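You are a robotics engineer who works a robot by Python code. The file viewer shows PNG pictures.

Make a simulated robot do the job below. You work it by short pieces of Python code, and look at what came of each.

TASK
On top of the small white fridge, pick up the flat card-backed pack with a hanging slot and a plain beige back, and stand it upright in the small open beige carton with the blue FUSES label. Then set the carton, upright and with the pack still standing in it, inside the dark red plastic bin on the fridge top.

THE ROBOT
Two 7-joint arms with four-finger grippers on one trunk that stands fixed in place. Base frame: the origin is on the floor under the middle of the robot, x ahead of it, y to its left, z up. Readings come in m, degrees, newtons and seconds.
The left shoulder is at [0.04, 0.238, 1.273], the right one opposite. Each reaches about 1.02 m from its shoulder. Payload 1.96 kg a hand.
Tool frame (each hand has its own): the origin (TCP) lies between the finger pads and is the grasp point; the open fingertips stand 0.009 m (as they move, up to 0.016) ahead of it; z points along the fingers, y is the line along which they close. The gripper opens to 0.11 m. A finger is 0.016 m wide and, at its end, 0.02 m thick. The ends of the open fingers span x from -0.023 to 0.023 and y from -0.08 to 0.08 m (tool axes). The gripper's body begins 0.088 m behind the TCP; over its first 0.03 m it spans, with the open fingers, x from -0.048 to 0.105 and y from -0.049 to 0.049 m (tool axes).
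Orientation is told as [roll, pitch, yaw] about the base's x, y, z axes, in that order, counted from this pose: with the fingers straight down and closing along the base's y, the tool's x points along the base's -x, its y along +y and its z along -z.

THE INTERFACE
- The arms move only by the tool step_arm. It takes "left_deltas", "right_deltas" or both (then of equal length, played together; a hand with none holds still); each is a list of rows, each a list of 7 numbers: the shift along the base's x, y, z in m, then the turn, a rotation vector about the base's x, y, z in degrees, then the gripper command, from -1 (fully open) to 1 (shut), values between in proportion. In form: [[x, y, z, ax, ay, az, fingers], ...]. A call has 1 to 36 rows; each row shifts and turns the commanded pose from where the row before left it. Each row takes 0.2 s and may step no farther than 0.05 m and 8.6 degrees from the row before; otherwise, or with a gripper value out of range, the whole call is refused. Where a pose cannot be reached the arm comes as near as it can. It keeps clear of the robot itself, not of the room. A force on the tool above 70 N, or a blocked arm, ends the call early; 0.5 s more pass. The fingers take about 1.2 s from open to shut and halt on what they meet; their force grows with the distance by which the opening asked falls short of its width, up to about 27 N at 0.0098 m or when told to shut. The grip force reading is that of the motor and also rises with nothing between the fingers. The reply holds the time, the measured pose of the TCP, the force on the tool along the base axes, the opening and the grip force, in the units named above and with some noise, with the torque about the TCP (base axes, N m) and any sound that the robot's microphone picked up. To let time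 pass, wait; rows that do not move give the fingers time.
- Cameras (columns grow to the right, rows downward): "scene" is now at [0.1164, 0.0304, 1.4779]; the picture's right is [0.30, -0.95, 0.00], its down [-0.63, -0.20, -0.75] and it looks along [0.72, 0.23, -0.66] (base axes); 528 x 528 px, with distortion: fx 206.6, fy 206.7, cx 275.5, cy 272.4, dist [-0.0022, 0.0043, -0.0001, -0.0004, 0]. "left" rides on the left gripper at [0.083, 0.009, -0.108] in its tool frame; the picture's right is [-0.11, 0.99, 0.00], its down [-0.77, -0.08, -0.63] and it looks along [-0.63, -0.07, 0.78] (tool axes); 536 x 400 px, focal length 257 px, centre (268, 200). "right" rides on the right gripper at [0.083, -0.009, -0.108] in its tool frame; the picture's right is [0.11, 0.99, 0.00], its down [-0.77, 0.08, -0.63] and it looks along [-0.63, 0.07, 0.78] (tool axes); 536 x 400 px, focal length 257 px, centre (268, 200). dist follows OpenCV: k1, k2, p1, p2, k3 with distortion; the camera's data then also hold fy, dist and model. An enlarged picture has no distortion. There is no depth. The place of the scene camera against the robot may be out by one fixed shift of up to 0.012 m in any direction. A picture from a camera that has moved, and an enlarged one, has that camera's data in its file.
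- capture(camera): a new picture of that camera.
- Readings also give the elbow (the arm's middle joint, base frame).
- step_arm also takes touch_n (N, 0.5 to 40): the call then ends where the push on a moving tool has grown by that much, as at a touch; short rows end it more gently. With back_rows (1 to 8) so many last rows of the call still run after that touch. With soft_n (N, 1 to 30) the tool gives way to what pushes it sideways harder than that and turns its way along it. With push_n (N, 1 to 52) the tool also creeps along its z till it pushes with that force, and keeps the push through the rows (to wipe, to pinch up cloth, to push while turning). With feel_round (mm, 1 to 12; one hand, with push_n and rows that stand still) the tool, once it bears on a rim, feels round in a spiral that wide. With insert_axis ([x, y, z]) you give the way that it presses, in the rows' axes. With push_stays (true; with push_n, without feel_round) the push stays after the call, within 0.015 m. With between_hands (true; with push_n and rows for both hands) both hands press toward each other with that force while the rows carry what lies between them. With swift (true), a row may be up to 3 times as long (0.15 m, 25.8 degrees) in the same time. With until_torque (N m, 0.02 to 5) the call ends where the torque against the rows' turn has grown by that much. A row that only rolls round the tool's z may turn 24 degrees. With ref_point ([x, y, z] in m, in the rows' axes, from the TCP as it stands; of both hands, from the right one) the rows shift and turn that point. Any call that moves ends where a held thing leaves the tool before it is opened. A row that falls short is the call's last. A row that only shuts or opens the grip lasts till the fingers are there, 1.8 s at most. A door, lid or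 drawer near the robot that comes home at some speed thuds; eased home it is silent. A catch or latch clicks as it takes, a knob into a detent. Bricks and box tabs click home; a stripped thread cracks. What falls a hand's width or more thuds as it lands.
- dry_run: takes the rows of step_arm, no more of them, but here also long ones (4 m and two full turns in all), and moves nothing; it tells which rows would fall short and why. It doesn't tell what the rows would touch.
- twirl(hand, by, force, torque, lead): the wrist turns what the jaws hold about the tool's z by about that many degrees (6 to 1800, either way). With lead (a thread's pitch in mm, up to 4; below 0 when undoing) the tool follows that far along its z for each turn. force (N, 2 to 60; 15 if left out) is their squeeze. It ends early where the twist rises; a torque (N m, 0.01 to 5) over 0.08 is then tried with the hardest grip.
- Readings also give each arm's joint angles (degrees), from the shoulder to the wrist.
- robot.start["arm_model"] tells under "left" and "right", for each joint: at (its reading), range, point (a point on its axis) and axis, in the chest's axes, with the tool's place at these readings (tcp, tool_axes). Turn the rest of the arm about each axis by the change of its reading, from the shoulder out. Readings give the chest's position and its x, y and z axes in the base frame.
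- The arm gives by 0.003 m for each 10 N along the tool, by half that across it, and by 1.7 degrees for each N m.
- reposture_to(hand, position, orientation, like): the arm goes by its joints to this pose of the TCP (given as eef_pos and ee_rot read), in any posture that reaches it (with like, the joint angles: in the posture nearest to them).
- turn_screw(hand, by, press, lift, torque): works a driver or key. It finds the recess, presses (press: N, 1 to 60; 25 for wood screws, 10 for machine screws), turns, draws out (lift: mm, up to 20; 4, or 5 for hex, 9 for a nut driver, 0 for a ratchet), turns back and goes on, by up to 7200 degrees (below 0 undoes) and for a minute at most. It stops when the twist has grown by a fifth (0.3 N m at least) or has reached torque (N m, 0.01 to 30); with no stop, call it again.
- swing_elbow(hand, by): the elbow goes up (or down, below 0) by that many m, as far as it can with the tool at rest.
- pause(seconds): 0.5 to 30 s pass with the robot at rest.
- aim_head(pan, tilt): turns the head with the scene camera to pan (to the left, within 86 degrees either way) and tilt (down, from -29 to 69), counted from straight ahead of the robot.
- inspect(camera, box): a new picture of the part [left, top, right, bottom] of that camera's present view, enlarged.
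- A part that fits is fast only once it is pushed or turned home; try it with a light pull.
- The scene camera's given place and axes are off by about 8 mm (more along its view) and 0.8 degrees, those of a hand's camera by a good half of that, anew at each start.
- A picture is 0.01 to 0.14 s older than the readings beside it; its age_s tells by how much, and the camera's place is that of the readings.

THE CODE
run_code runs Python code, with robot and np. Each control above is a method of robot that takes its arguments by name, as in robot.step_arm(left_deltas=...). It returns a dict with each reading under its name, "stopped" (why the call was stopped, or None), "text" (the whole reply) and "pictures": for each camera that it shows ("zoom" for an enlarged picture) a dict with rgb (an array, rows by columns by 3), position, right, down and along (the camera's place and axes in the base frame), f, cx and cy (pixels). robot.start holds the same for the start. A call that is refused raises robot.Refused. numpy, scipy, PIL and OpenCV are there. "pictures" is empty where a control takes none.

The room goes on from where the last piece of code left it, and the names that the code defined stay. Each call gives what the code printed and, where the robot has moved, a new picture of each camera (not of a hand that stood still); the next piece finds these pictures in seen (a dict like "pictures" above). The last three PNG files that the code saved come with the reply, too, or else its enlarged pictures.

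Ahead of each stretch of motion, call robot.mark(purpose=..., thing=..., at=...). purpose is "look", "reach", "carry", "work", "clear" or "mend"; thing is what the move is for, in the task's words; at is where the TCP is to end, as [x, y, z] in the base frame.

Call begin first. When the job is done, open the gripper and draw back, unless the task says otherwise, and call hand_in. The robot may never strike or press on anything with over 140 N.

Request:
begin()

```text
The code runs in /workdir/runs/start0.
time_s: 0.0
left_eef_pos: [0.4261, 0.312, 1.2136]
left_ee_rot: [-0.1, 0.1, 12.6]
left_force: [-0.2, 0.4, 0.0]
left_torque: [-0.01, 0.03, 0.0]
left_width: 0.1099
left_finger_force: 0.0
left_joint angles: [101.0, 60.0, -74.1, 125.6, -121.1, 136.1, -149.1]
left_elbow: [0.2818, 0.6066, 1.3286]
right_eef_pos: [0.4299, -0.1234, 1.1306]
right_ee_rot: [0.1, 0.1, 12.4]
right_force: [0.6, 0.4, 0.0]
right_torque: [-0.01, 0.03, 0.0]
right_width: 0.1097
right_finger_force: 0.1
right_joint angles: [101.4, 35.5, -88.7, 127.8, -113.4, 110.2, -135.5]
right_elbow: [0.4114, -0.4661, 1.3485]
chest position: [-0.0005, 0.0009, 1.273]
chest axes: [[1.0, 0.0, 0.0], [0.0, 1.0, 0.0], [0.0, 0.0, 1.0]]
head pan, tilt: [17.5, 41.3]
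at 0 s; pictures: scene, right, left
```

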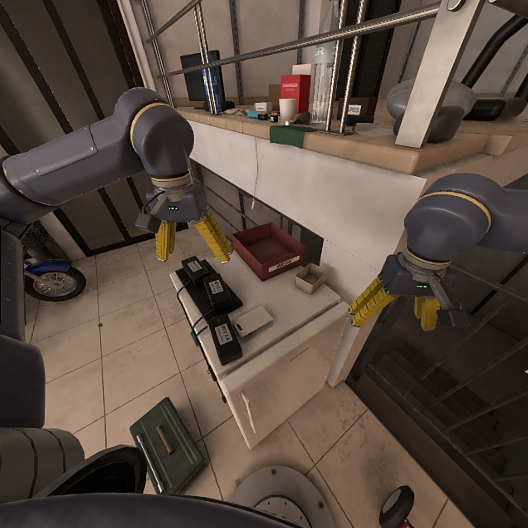

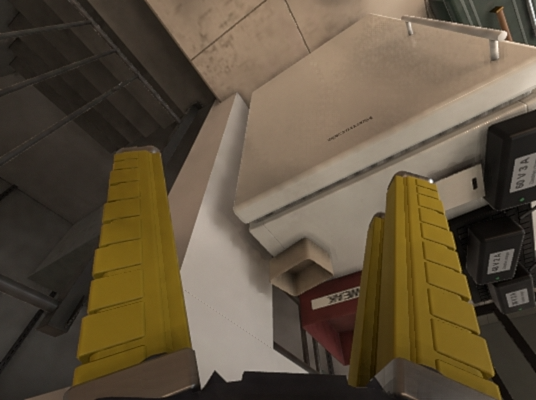

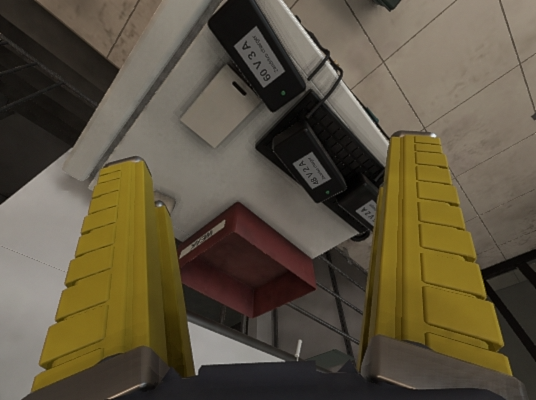

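```python
import numpy as np, cv2
from PIL import Image
print(robot.start.keys())
for k,v in robot.start['pictures'].items():
    print(k,{a:(b if a!='rgb' else b.shape) for a,b in v.items()})
print(robot.start['arm_model'])
r=robot.inspect(camera='scene',box=[170,210,350,390]); z1=r['pictures']['zoom']
print({a:(b if a!='rgb' else b.shape) for a,b in z1.items()})
r=robot.inspect(camera='scene',box=[215,285,295,355]); z2=r['pictures']['zoom']
r=robot.inspect(camera='scene',box=[270,240,345,315]); z3=r['pictures']['zoom']
```

```text
dict_keys(['stopped', 'text', 'time_s', 'left_eef_pos', 'left_ee_rot', 'left_force', 'left_torque', 'left_width', 'left_finger_force', 'left_joint angles', 'left_elbow', 'right_eef_pos', 'right_ee_rot', 'right_force', 'right_torque', 'right_width', 'right_finger_force', 'right_joint angles', 'right_elbow', 'chest position', 'chest axes', 'head pan, tilt', 'pictures', 'arm_model'])
scene {'position': array([0.1164, 0.0304, 1.4779]), 'right': array([ 0.3005, -0.9538,  0.    ]), 'down': array([-0.6289, -0.1981, -0.7518]), 'along': array([ 0.7171,  0.2259, -0.6594]), 'f': 206.6, 'cx': 275.5, 'cy': 272.4, 'fy': 206.7, 'dist': array([-0.0022,  0.0043, -0.0001, -0.0004,  0.    ]), 'model': 'radial', 'age_s': 0.053, 'rgb': (528, 528, 3)}
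right {'position': array([ 0.3488, -0.1505,  1.2393]), 'right': array([-0.3163,  0.9486,  0.0022]), 'down': array([0.7374, 0.2443, 0.6297]), 'along': array([ 0.5967,  0.2008, -0.7768]), 'f': 256.9, 'cx': 268.0, 'cy': 200.0, 'age_s': 0.043, 'rgb': (400, 536, 3)}
left {'position': array([0.3422, 0.3032, 1.319 ]), 'right': array([-0.1127,  0.9936, -0.0013]), 'down': array([0.7725, 0.0884, 0.629 ]), 'along': array([ 0.625 ,  0.07  , -0.7775]), 'f': 256.9, 'cx': 268.0, 'cy': 200.0, 'age_s': 0.04, 'rgb': (400, 536, 3)}
{'left': {'at': [101.04, 60.03, -74.12, 125.63, -121.09, 136.15, -149.12], 'range': [[-66.0, 170.0], [-23.0, 147.0], [-147.0, 147.0], [2.0, 144.0], [-164.0, 164.0], [-164.0, 164.0], [-172.0, 172.0]], 'point': [[0.04, 0.1611, 0.0], [0.04, 0.2383, 0.0], [0.1051, 0.3533, 0.0127], [0.2823, 0.6058, 0.0565], [0.3472, 0.5214, 0.0994], [0.4258, 0.3123, 0.1677], [0.4258, 0.3122, 0.1127]], 'axis': [[0.0, -1.0, 0.0], [-0.1914, 0.0, 0.9815], [-0.4903, -0.8663, -0.0956], [0.4168, -0.1367, -0.8987], [-0.3365, 0.8952, -0.2922], [0.2715, 0.8235, 0.4982], [0.0007, 0.0022, 1.0]], 'slides': [False, False, False, False, False, False, False], 'tcp': [0.4256, 0.3118, -0.0602], 'tool_axes': [[-0.9758, -0.2187, 0.0012], [-0.2187, 0.9758, -0.0019], [-0.0007, -0.0022, -1.0]]}, 'right': {'at': [101.42, 35.49, -88.71, 127.79, -113.39, 110.18, -135.53], 'range': [[-66.0, 170.0], [-23.0, 147.0], [-147.0, 147.0], [2.0, 144.0], [-164.0, 164.0], [-164.0, 164.0], [-172.0, 172.0]], 'point': [[0.04, -0.1611, 0.0], [0.04, -0.2383, 0.0], [0.146, -0.3154, 0.0214], [0.4119, -0.4683, 0.0759], [0.4394, -0.3571, 0.0839], [0.4294, -0.1238, 0.0861], [0.4293, -0.1237, 0.0311]], 'axis': [[0.0, -1.0, 0.0], [0.198, 0.0, -0.9802], [0.7981, -0.5805, 0.1613], [-0.2108, -0.0184, 0.9774], [-0.0431, 0.999, 0.0095],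 [-0.7252, 0.4741, -0.4993], [-0.0006, 0.0009, -1.0]], 'slides': [False, False, False, False, False, False, False], 'tcp': [0.4292, -0.1236, -0.1417], 'tool_axes': [[-0.9768, -0.2142, 0.0004], [-0.2142, 0.9768, 0.0011], [-0.0006, 0.0009, -1.0]]}}
{'position': array([0.1164, 0.0304, 1.4779]), 'right': array([ 0.3005, -0.9538,  0.    ]), 'down': array([-0.6289, -0.1981, -0.7518]), 'along': array([ 0.7171,  0.2259, -0.6594]), 'f': 605.9, 'cx': 309.2, 'cy': 182.9, 'age_s': 0.053, 'rgb': (528, 528, 3)}
at 0 s; pictures: 002_zoom.png, 003_zoom.png, 004_zoom.png
```

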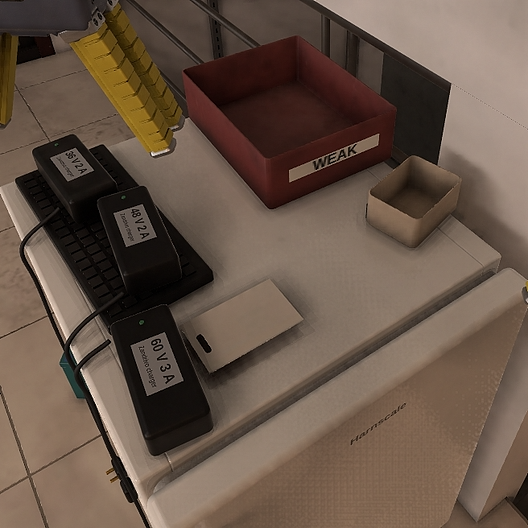

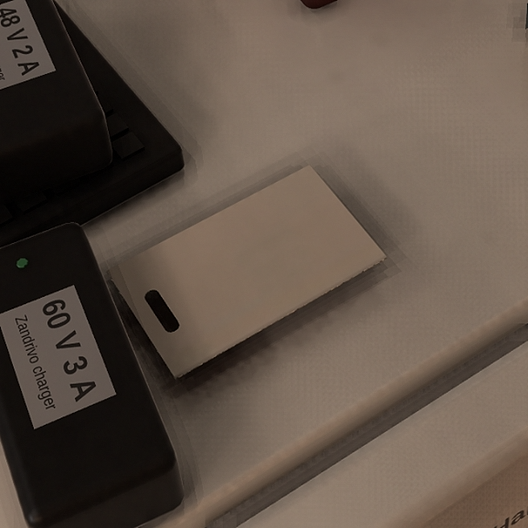

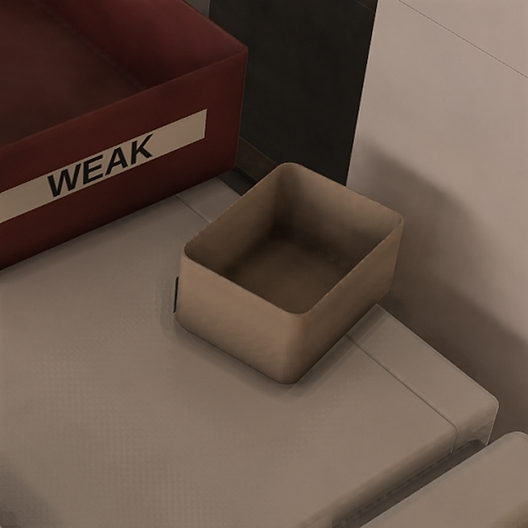

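```python
r=robot.inspect(camera='left',box=[165,45,285,165]); zl=r['pictures']['zoom']
r=robot.inspect(camera='right',box=[420,140,520,240]); zr=r['pictures']['zoom']
r=robot.inspect(camera='right',box=[255,220,375,340]); zr2=r['pictures']['zoom']
for z in (z2,z3,zl,zr,zr2): print({a:(b if a!='rgb' else b.shape) for a,b in z.items()})
```

```text
{'position': array([0.1164, 0.0304, 1.4779]), 'right': array([ 0.3005, -0.9538,  0.    ]), 'down': array([-0.6289, -0.1981, -0.7518]), 'along': array([ 0.7171,  0.2259, -0.6594]), 'f': 1364.1, 'cx': 399.0, 'cy': -50.6, 'age_s': 0.053, 'rgb': (528, 528, 3)}
{'position': array([0.1164, 0.0304, 1.4779]), 'right': array([ 0.3005, -0.9538,  0.    ]), 'down': array([-0.6289, -0.1981, -0.7518]), 'along': array([ 0.7171,  0.2259, -0.6594]), 'f': 1453.1, 'cx': 38.5, 'cy': 228.0, 'age_s': 0.053, 'rgb': (528, 528, 3)}
{'position': array([0.3422, 0.3032, 1.319 ]), 'right': array([-0.1127,  0.9936, -0.0013]), 'down': array([0.7725, 0.0884, 0.629 ]), 'along': array([ 0.625 ,  0.07  , -0.7775]), 'f': 856.4, 'cx': 411.3, 'cy': 516.7, 'age_s': 0.04, 'rgb': (400, 536, 3)}
{'position': array([ 0.3488, -0.1505,  1.2393]), 'right': array([-0.3163,  0.9486,  0.0022]), 'down': array([0.7374, 0.2443, 0.6297]), 'along': array([ 0.5967,  0.2008, -0.7768]), 'f': 1027.7, 'cx': -536.0, 'cy': 240.0, 'age_s': 0.043, 'rgb': (400, 536, 3)}
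{'position': array([ 0.3488, -0.1505,  1.2393]), 'right': array([-0.3163,  0.9486,  0.0022]), 'down': array([0.7374, 0.2443, 0.6297]), 'along': array([ 0.5967,  0.2008, -0.7768]), 'f': 856.4, 'cx': 111.3, 'cy': -66.7, 'age_s': 0.043, 'rgb': (400, 536, 3)}
at 0 s; pictures: 005_zoom.png, 006_zoom.png, 007_zoom.png
```

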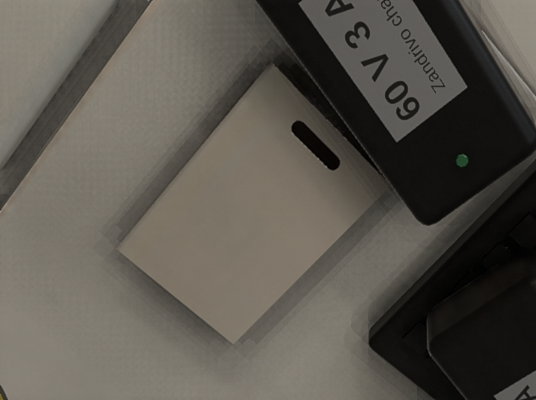

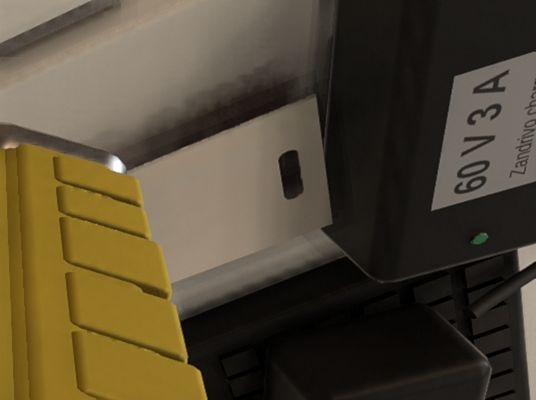

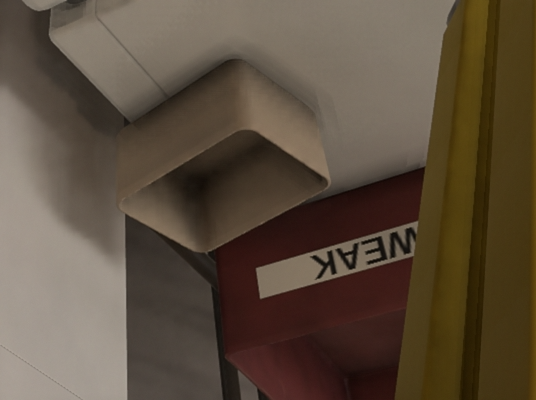

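```python
def ray(c,u,v):
    if 'dist' in c and c.get('dist') is not None:
        K=np.array([[c['f'],0,c['cx']],[0,c.get('fy',c['f']),c['cy']],[0,0,1]])
        x,y=cv2.undistortPoints(np.array([[[u,v]]],float),K,np.array(c['dist'],float))[0,0]
    else:
        x=(u-c['cx'])/c['f']; y=(v-c['cy'])/c['f']
    d=c['along']+x*c['right']+y*c['down']
    return np.array(c['position'],float), d/np.linalg.norm(d)
def tri(*obs):
    A=np.zeros((3,3));b=np.zeros(3);R=[]
    for c,u,v in obs:
        o,d=ray(c,u,v);P=np.eye(3)-np.outer(d,d);A+=P;b+=P@o;R.append((o,P))
    p=np.linalg.solve(A,b)
    return p,[round(float(np.linalg.norm(P@(p-o))),4) for o,P in R]
def onz(c,u,v,z):
    o,d=ray(c,u,v);return o+d*(z-o[2])/d[2]
def proj(c,p):
    q=np.array(p)-c['position'];z=q@c['along']
    return np.array([c['cx']+c['f']*(q@c['right'])/z,c['cy']+c['f']*(q@c['down'])/z])
np.set_printoptions(precision=4,suppress=True)
print('A',tri((z2,310,165),(zl,233,345)))
print('B',tri((z2,386,258),(zl,118,249)))
print('C',tri((z2,177,377),(zl,275,64),(zr,316,94)), tri((zl,275,64),(zr,316,94)))
print('D',tri((z2,111,273),(zl,388,190),(zr,331,224)), tri((zl,388,190),(zr,331,224)))
print('slot',tri((z2,162,311),(zl,316,145),(zr,291,174)),tri((zl,316,145),(zr,291,174)))
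print('carton near',tri((z3,303,314),(zr2,246,130)))
print('carton left',tri((z3,184,250),(zr2,330,183)))
print('carton far',tri((z3,287,162),(zr2,203,252)))
print('carton right',tri((z3,404,218),(zr2,118,205)))
print('carton near bottom',tri((z3,290,384),(zr2,236,59)))
L0=robot.start['pictures']['left'];R0=robot.start['pictures']['right'];S0=robot.start['pictures']['scene']
print('bin near-left top',tri((z1,268,159),(L0,236,232)))
print('bin near-left bot',tri((z1,272,209),(L0,238,202)))
print('bin far-left top',tri((z1,183,70),(L0,315,288)))
print('bin far top',tri((z1,298,36),(L0,253,317)))
print('bin right top',tri((z1,396,106),(zr2,225,356)))
print('keyboard corner',tri((z2,184,165),(zl,370,342)))
print('led',tri((z2,22,263),(zl,461,160),(zr,479,238)))
```

```text
A (array([0.5816, 0.2285, 0.8763]), [0.0024, 0.0024])
B (array([0.5332, 0.1682, 0.8755]), [0.0013, 0.0013])
C (array([0.4393, 0.2485, 0.8731]), [0.0044, 0.0028, 0.0069]) (array([0.4406, 0.249 , 0.8759]), [0.0046, 0.0046])
D (array([0.4888, 0.3075, 0.8736]), [0.0074, 0.0007, 0.008]) (array([0.4909, 0.307 , 0.8782]), [0.0041, 0.0041])
slot (array([0.4729, 0.2702, 0.8737]), [0.0052, 0.0025, 0.0076]) (array([0.4745, 0.2696, 0.877 ]), [0.005, 0.005])
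carton near (array([0.7216, 0.0631, 0.9044]), [0.0046, 0.0046])
carton left (array([0.7571, 0.1398, 0.902 ]), [0.005, 0.005])
carton far (array([0.8662, 0.0959, 0.8972]), [0.0061, 0.0061])
carton right (array([0.8301, 0.0179, 0.8982]), [0.0049, 0.0049])
carton near bottom (array([0.7231, 0.0643, 0.8444]), [0.0044, 0.0044])
bin near-left top (array([0.7254, 0.2812, 0.9505]), [0.0031, 0.0031])
bin near-left bot (array([0.7211, 0.2771, 0.8597]), [0.0033, 0.0033])
bin far-left top (array([0.8491, 0.468 , 0.9879]), [0.0026, 0.0026])
bin far top (array([1.0331, 0.3398, 0.9729]), [0.0011, 0.0011])
bin right top (array([0.9355, 0.1392, 0.9352]), [0.0065, 0.0065])
keyboard corner (array([0.5814, 0.3072, 0.8511]), [0.0049, 0.0049])
led (array([0.4638, 0.3406, 0.8998]), [0.0064, 0.0021, 0.0083])
at 0 s; pictures: none, as the robot has not moved
```

```python
def show(z,name,gain=1.0,gamma=1.0,scale=2):
    im=z['rgb'].astype(float)/255
    im=np.clip((im*gain)**gamma,0,1)
    im=cv2.resize((im*255).astype(np.uint8),None,fx=scale,fy=scale,interpolation=cv2.INTER_CUBIC)
    Image.fromarray(im).save(name)
a=robot.inspect(camera='right',box=[432,150,498,200])['pictures']['zoom']
b=robot.inspect(camera='scene',box=[226,298,282,346])['pictures']['zoom']
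c=robot.inspect(camera='scene',box=[170,100,470,400])['pictures']['zoom']
show(a,'a.png',1.5,0.6);show(b,'b.png',1.5,0.6);show(c,'c.png',1.1,0.8)
za,zb,zc=a,b,c
```

```text
at 0 s; pictures: a.png, b.png, c.png
```

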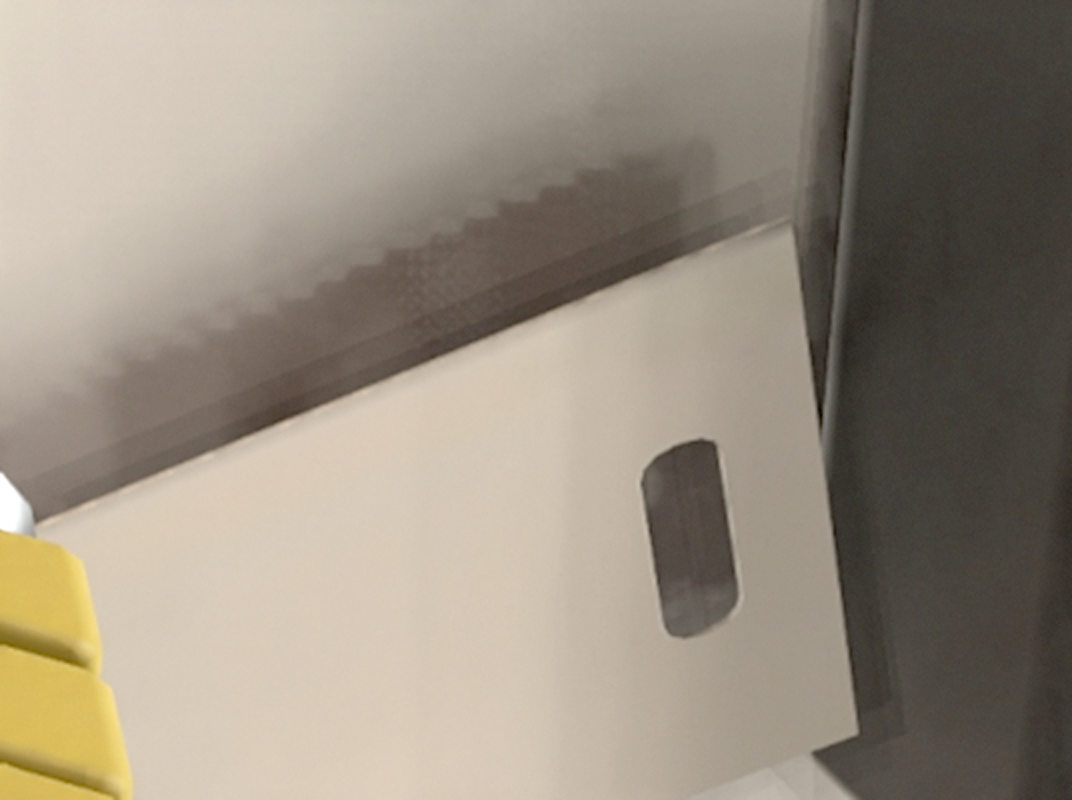

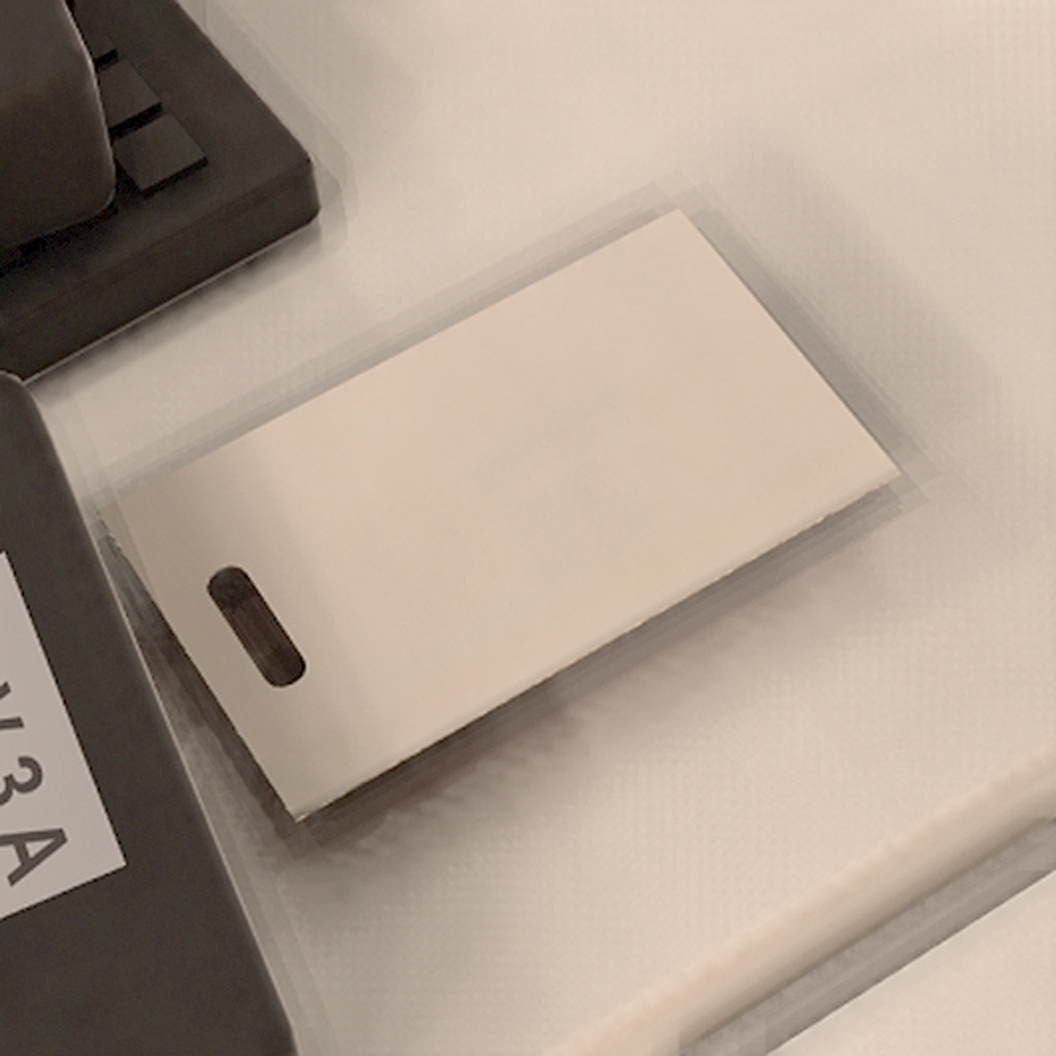

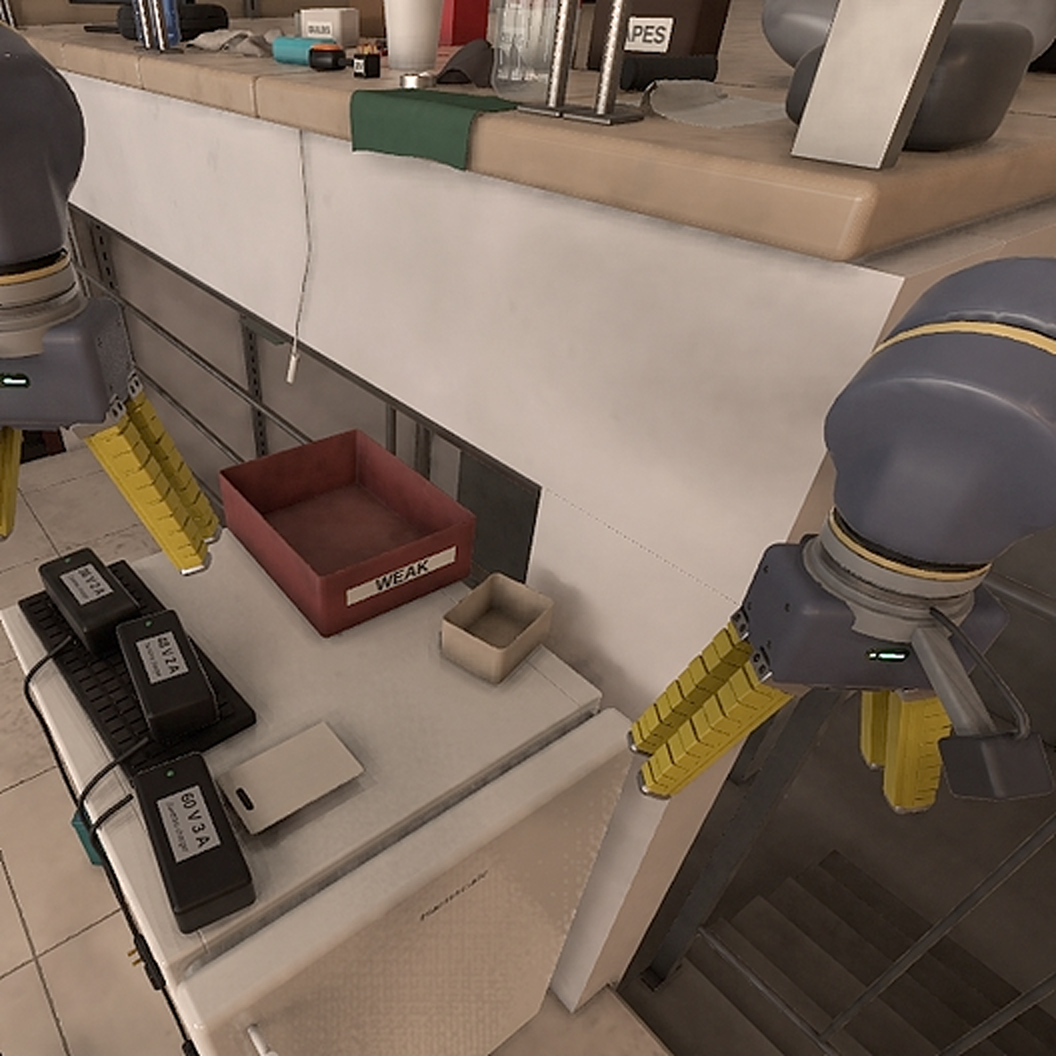

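```python
zs1=robot.inspect(camera='scene',box=[175,250,295,370])['pictures']['zoom']
zl1=robot.inspect(camera='left',box=[180,0,394,160+80])['pictures']['zoom']
zr1=robot.inspect(camera='right',box=[376,110,536,320])['pictures']['zoom']
show(zs1,'a.png',1.3,0.7);show(zl1,'b.png',1.3,0.7);show(zr1,'c.png',1.3,0.7)
```

```text
at 0 s; pictures: a.png, b.png, c.png
```

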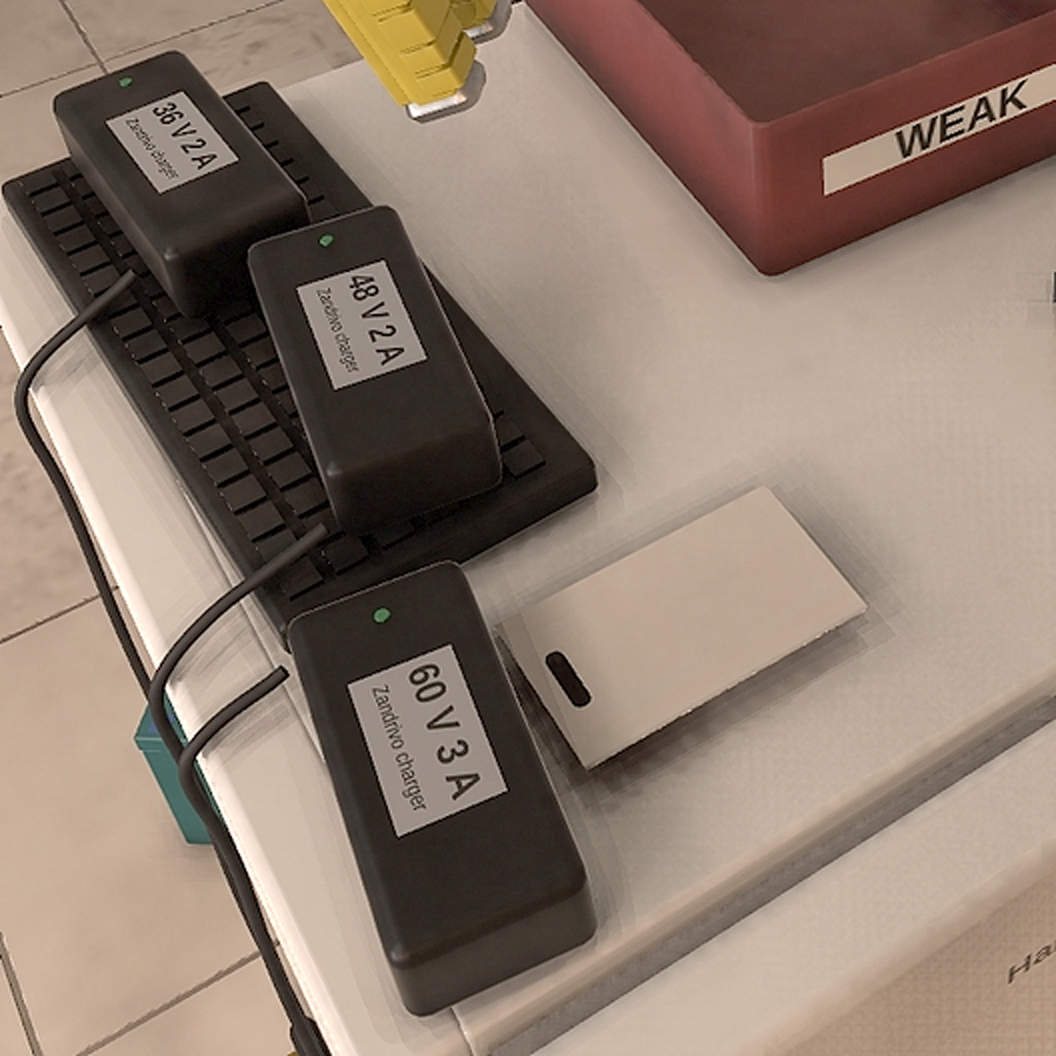

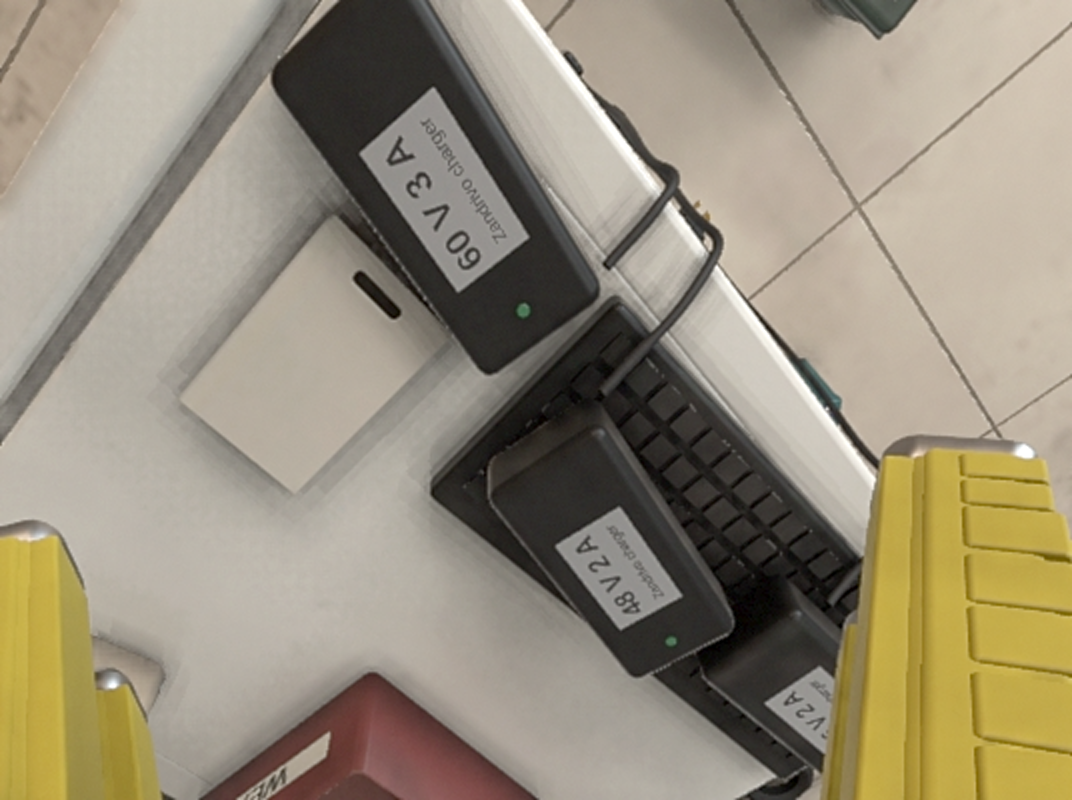

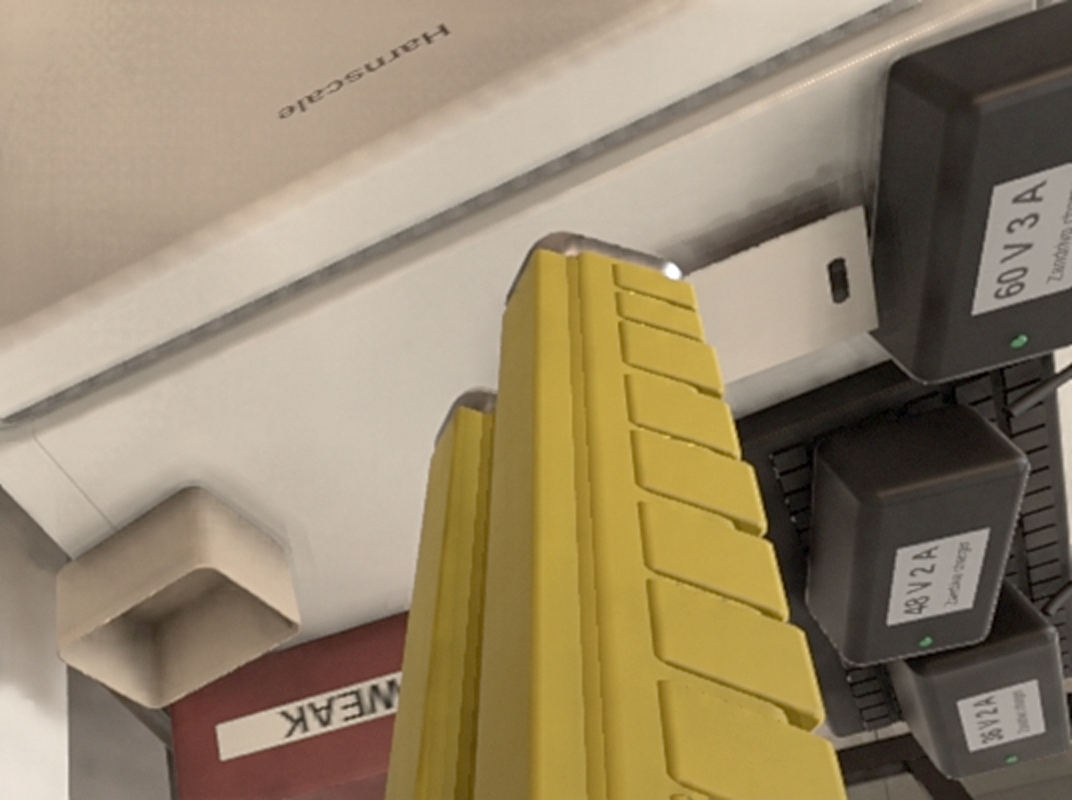

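```python
zs2=robot.inspect(camera='scene',box=[225,205,355,335])['pictures']['zoom']
zl2=robot.inspect(camera='left',box=[140,180,380,370])['pictures']['zoom']
zr3=robot.inspect(camera='right',box=[200,170,420,370])['pictures']['zoom']
show(zs2,'a.png',1.3,0.7);show(zl2,'b.png',1.3,0.7);show(zr3,'c.png',1.3,0.7)
```

```text
at 0 s; pictures: a.png, b.png, c.png
```

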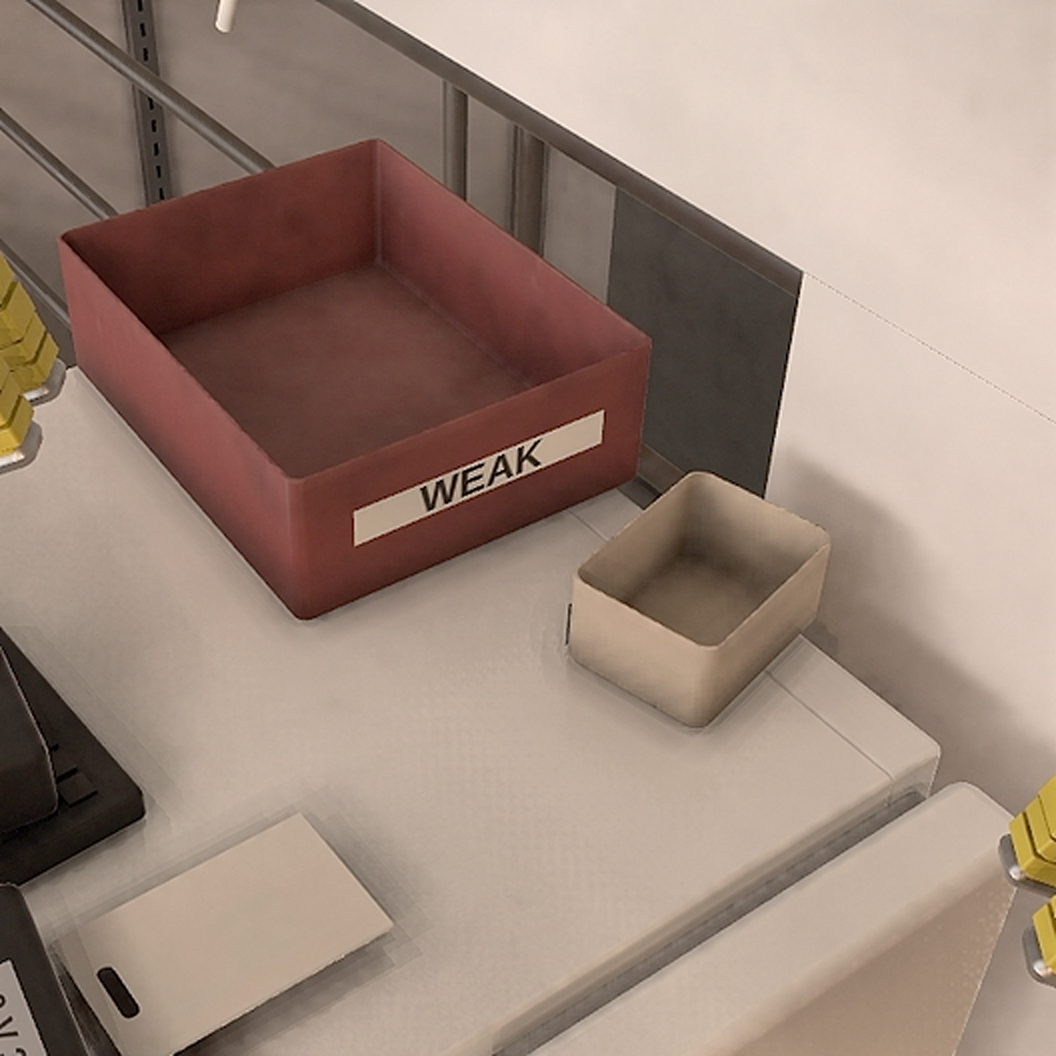

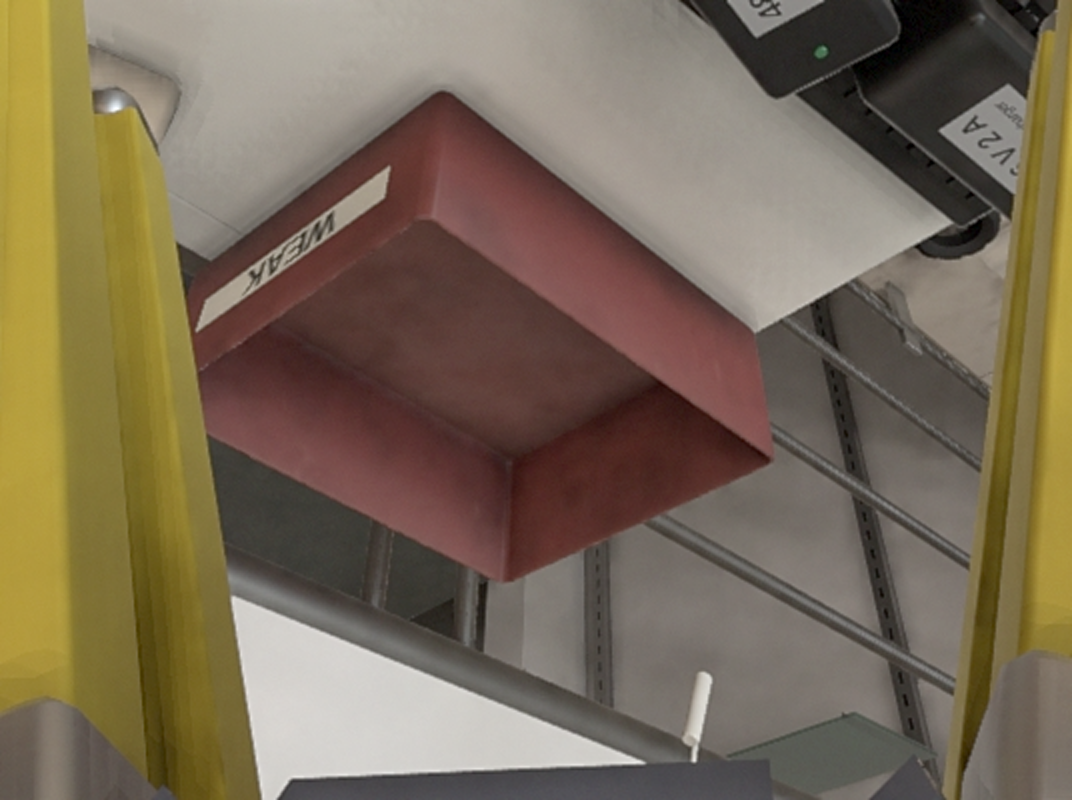

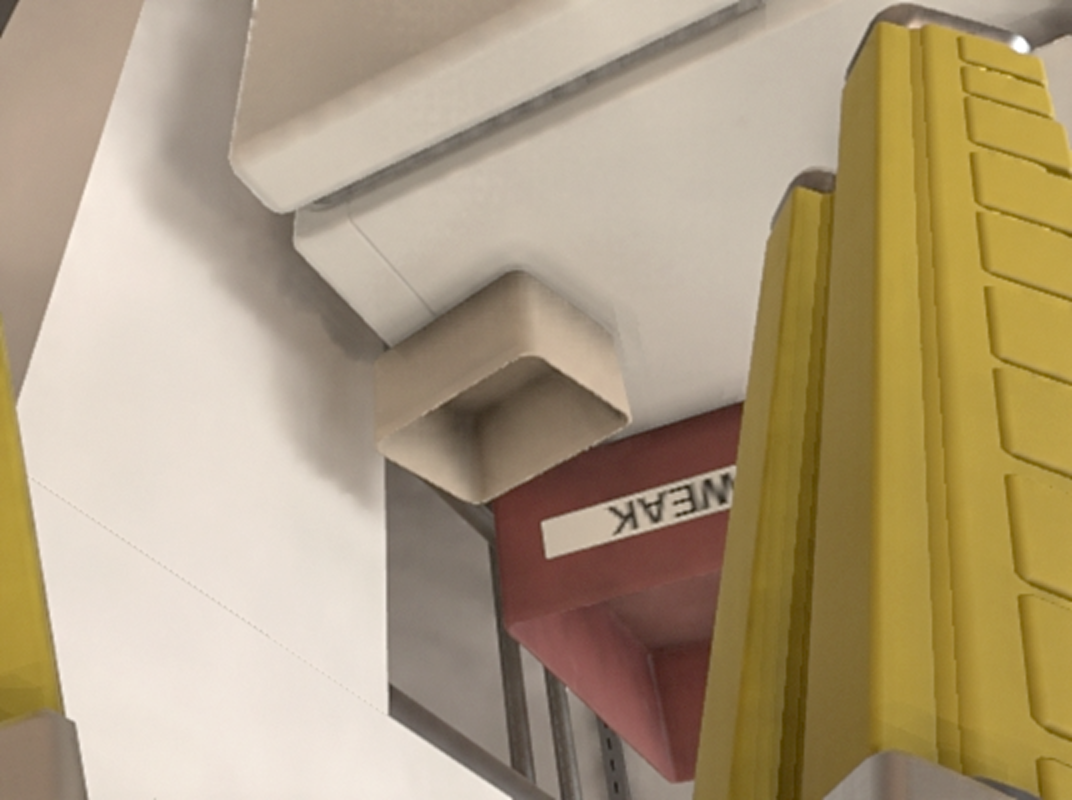

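```python
from scipy.optimize import least_squares
from scipy.spatial.transform import Rotation as Rot
OBS=[]  # (name, camname, cam, u, v, sigma_px)
def add(camname,cam,pts,s=2.0,sig=1.5):
    for n,(u,v) in pts.items(): OBS.append((n,camname,cam,u/s,v/s,sig/s))
add('scene',zs1,dict(led60=(381,615),led48=(325,240),led36=(125,82),l60n=(452,644),l60A=(508,790),l60Z=(348,683),l60r=(398,836),
  l48n=(384,260),l48A=(427,361),l48Z=(298,288),l48r=(336,389),l36n=(183,91),l36A=(238,160),l36Z=(107,121),l36r=(159,192),
  A=(764,487),B=(867,607),C=(588,768),slot=(568,679)))
add('left',zl1,dict(led60=(523,311),led48=(671,641),l60n=(458,292),l60A=(360,154),l60Z=(528,236),l60r=(434,87),
  l48n=(621,630),l48A=(556,546),l48Z=(682,596),l48r=(619,506),l36A=(766,704),l36r=(821,667),A=(293,493),B=(180,399),C=(336,214),D=(449,338),slot=(377,295)))
add('right',zr1,dict(led60=(1019,341),led48=(925,641),led36=(1011,759),l60n=(972,315),l60A=(994,185),l48n=(886,625),l48A=(898,548),l48Z=(972,603),l48r=(990,528),
  l36n=(968,752),l36A=(957,702),l36Z=(1045,731),l36r=(1037,679),C=(863,207),D=(878,327),slot=(839,280)))
add('scene',zs2,dict(wTL=(354,511),wBL=(355,546),wTR=(604,410),wBR=(602,443),wall=(803,272)))
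add('scene',zs2,dict(bNL=(293,479),bFL=(60,238),bF=(377,139),bR=(651,342),bFin=(380,262),cord=(222,30),cN=(712,646),cL=(575,576),cF=(697,472),cR=(830,540)),sig=4)
add('left',zl2,dict(wBL=(390,166),wTL=(386,197),wBR=(205,300),wTR=(195,332)))
add('left',zl2,dict(bNL=(427,218),bFL=(772,460),bF=(508,582),bFin=(511,460),cord=(703,675)),sig=4)
add('right',zr3,dict(wBR=(541,521),wTR=(547,559),wall=(389,715)))
add('right',zr3,dict(bR=(507,628),bF=(680,781),bFin=(651,652),cN=(530,355),cL=(629,420),cF=(481,503),cR=(379,447)),sig=4)
CN=['scene','left','right']
PRI={'scene':(np.array([.008,.008,.012]),0.8),'left':(np.array([.004,.004,.006]),0.45),'right':(np.array([.004,.004,.006]),0.45)}
ERR={k:np.zeros(6) for k in CN}
def fix(cam,camname,e=None):
    e=ERR[camname] if e is None else e
    M=np.array([cam['right'],cam['down'],cam['along']]).T
    U,_,Vt=np.linalg.svd(M);M=U@Vt
    M2=M@Rot.from_rotvec(np.radians(e[3:])).as_matrix()
    c=dict(cam);c['position']=np.array(cam['position'])+M@e[:3];c['right'],c['down'],c['along']=M2.T
    return c
LEVEL=[['l60n','l60A','l60Z','l60r'],['bNL','bFL','bF','bR'],['cN','cL','cF','cR'],['wTL','wTR'],['wBL','wBR']]
def BA(verbose=True):
    global P
    names=sorted({o[0] for o in OBS if sum(1 for q in OBS if q[0]==o[0])>1})
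    obs=[o for o in OBS if o[0] in names]
    x0=[ERR[k] for k in CN]+[tri(*[(fix(o[2],o[1]),o[3],o[4]) for o in obs if o[0]==n])[0] for n in names]
    x0=np.concatenate(x0);idx={n:18+3*i for i,n in enumerate(names)}
    def f(x):
        r=[];cache={}
        for n,k,c,u,v,s in obs:
            if id(c) not in cache: cache[id(c)]=fix(c,k,x[6*CN.index(k):6*CN.index(k)+6])
            r+=list((proj(cache[id(c)],x[idx[n]:idx[n]+3])-[u,v])/s)
        for i,k in enumerate(CN):
            r+=list(x[6*i:6*i+3]/PRI[k][0])+list(x[6*i+3:6*i+6]/PRI[k][1])
        for g in LEVEL:
            zs=np.array([x[idx[n]+2] for n in g if n in idx]); r+=list((zs-zs.mean())/0.001)
        return np.array(r)
    s=least_squares(f,x0,loss='soft_l1',x_scale='jac')
    for i,k in enumerate(CN): ERR[k]=s.x[6*i:6*i+6]
    P={n:s.x[idx[n]:idx[n]+3] for n in names}
    cov=np.linalg.inv(s.jac.T@s.jac);sd=np.sqrt(np.diag(cov))
    if verbose:
        print('rms',np.sqrt(np.mean(s.fun**2)));print(ERR)
        for n in names: print(n,P[n],sd[idx[n]:idx[n]+3])
        for i,o in enumerate(obs):
            if np.hypot(*s.fun[2*i:2*i+2])>2.5: print('out',o[0],o[1],s.fun[2*i:2*i+2])
BA()
```

```text
rms 0.38829316634197325
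{'scene': array([-0.0042, -0.0008, -0.0036,  0.3356,  0.7685,  1.0477]), 'left': array([-0.0012,  0.0021,  0.0022, -0.101 ,  0.246 , -0.1975]), 'right': array([ 0.0006, -0.002 , -0.0008,  0.2504,  0.0689, -0.282 ])}
A [0.5866 0.228  0.8756] [0.0064 0.0047 0.0082]
B [0.5398 0.1682 0.8736] [0.0058 0.0042 0.0079]
C [0.4406 0.2486 0.8745] [0.0048 0.0047 0.0075]
D [0.4896 0.3076 0.8761] [0.0053 0.0053 0.0077]
bF [1.0929 0.3468 0.9505] [0.0157 0.0082 0.0083]
bFL [0.9201 0.495  0.9506] [0.0128 0.0097 0.0083]
bFin [1.0924 0.3452 0.8564] [0.0175 0.0087 0.0111]
bNL [0.7339 0.2786 0.9506] [0.0089 0.0056 0.0082]
bR [0.9062 0.1262 0.9506] [0.0122 0.0054 0.0082]
cF [0.845  0.087  0.9121] [0.0107 0.0051 0.008 ]
cL [0.7447 0.1321 0.9119] [0.0089 0.005  0.008 ]
cN [0.7121 0.0586 0.912 ] [0.0083 0.0045 0.008 ]
cR [0.8088 0.0119 0.9121] [0.0102 0.0048 0.008 ]
cord [1.2623 0.5217 0.935 ] [0.0319 0.0144 0.015 ]
l36A [0.674  0.5247 0.9209] [0.0083 0.0091 0.0086]
l36Z [0.6813 0.6024 0.9218] [0.0088 0.0108 0.009 ]
l36n [0.7154 0.5815 0.9205] [0.0093 0.0105 0.009 ]
l36r [0.6415 0.5473 0.9214] [0.0079 0.0095 0.0087]
l48A [0.5772 0.3749 0.921 ] [0.0062 0.0061 0.0075]
l48Z [0.6008 0.4505 0.9215] [0.0068 0.0074 0.008 ]
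l48n [0.6289 0.4225 0.921 ] [0.0071 0.007  0.0079]
l48r [0.5501 0.4029 0.9224] [0.006  0.0065 0.0076]
l60A [0.4105 0.262  0.9005] [0.0046 0.0046 0.0071]
l60Z [0.4338 0.3379 0.9013] [0.0048 0.0054 0.0073]
l60n [0.4611 0.3091 0.9007] [0.005  0.0051 0.0073]
l60r [0.3834 0.2911 0.9009] [0.0045 0.0048 0.0072]
led36 [0.7126 0.6132 0.9213] [0.0094 0.0112 0.0092]
led48 [0.6327 0.4537 0.9218] [0.0073 0.0077 0.0081]
led60 [0.4653 0.3408 0.9013] [0.0051 0.0055 0.0075]
slot [0.4743 0.2702 0.8746] [0.0051 0.0048 0.0076]
wBL [0.7551 0.2539 0.8942] [0.0086 0.0054 0.0082]
wBR [0.88   0.1446 0.8941] [0.0106 0.0051 0.0082]
wTL [0.7556 0.2544 0.9178] [0.0086 0.0054 0.0079]
wTR [0.8798 0.1451 0.9181] [0.0104 0.0051 0.0079]
wall [0.9047 0.0502 1.0092] [0.0108 0.0048 0.0068]
at 0 s; pictures: none, as the robot has not moved
```

```python
F=fix
pc=(P['A']+P['B']+P['C']+P['D'])/4
u=(P['A']+P['B']-P['C']-P['D']);u[2]=0;Lp=np.linalg.norm(u)/2;u/=np.linalg.norm(u);w=np.array([-u[1],u[0],0])
top=(P['C']+P['D'])/2
print('pack',pc,Lp,np.degrees(np.arctan2(u[1],u[0])),top)
loc=lambda p:np.array([(p-top)@u,(p-top)@w,p[2]])
for n,(c,k,a,b) in dict(ch_far=(zs1,'scene',462,570),ch_mid=(zs1,'scene',520,715),ch_near=(zs1,'scene',586,885),l_far=(zl1,'left',484,370),l_mid=(zl1,'left',385,240),l_near=(zl1,'left',273,85)).items():
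    print(n,loc(onz(F(c,k),a/2,b/2,0.899)))
print('kbd corner',loc(onz(F(zs1,'scene'),595/2,462/2,0.868)), loc(tri((F(zs1,'scene'),595/2,490/2),(F(zl1,'left'),431/2,490/2))[0]))
print('48 chg',loc(onz(F(zl1,'left'),490/2,490/2,0.92)))
print('seam',tri((F(zs2,'scene'),890/2,778/2),(F(zr3,'right'),351/2,217/2)))
print('carton bottom',tri((F(zs2,'scene'),697/2,727/2),(F(zr3,'right'),518/2,270/2)))
print('bin bottom',tri((F(zs2,'scene'),306/2,619/2),(F(zl2,'left'),443/2,91/2)))
zg=robot.inspect(camera='scene',box=[125,165,245,285])['pictures']['zoom']
zg2=robot.inspect(camera='scene',box=[340,225,480,365])['pictures']['zoom']
show(zg,'a.png',1.3,0.7);show(zg2,'b.png',1.3,0.7);show(L0,'c.png',1.3,0.7)
```

```text
pack [0.5142 0.2381 0.875 ] 0.12659544446632728 -39.18549504531166 [0.4651 0.2781 0.8753]
ch_far [-0.0045  0.0526  0.899 ]
ch_mid [-0.0149 -0.0205  0.899 ]
ch_near [-0.0259 -0.0938  0.899 ]
l_far [-0.0062  0.0567  0.899 ]
l_mid [-0.0147 -0.0168  0.899 ]
l_near [-0.0248 -0.0875  0.899 ]
kbd corner [0.0747 0.0981 0.868 ] [0.0754 0.0992 0.851 ]
48 chg [0.0292 0.098  0.92  ]
seam (array([ 0.7096, -0.0373,  0.8481]), [0.0006, 0.0006])
carton bottom (array([0.7131, 0.0597, 0.8534]), [0.0002, 0.0002])
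bin bottom (array([0.7357, 0.2773, 0.8515]), [0.0005, 0.0005])
at 0 s; pictures: a.png, b.png, c.png
```

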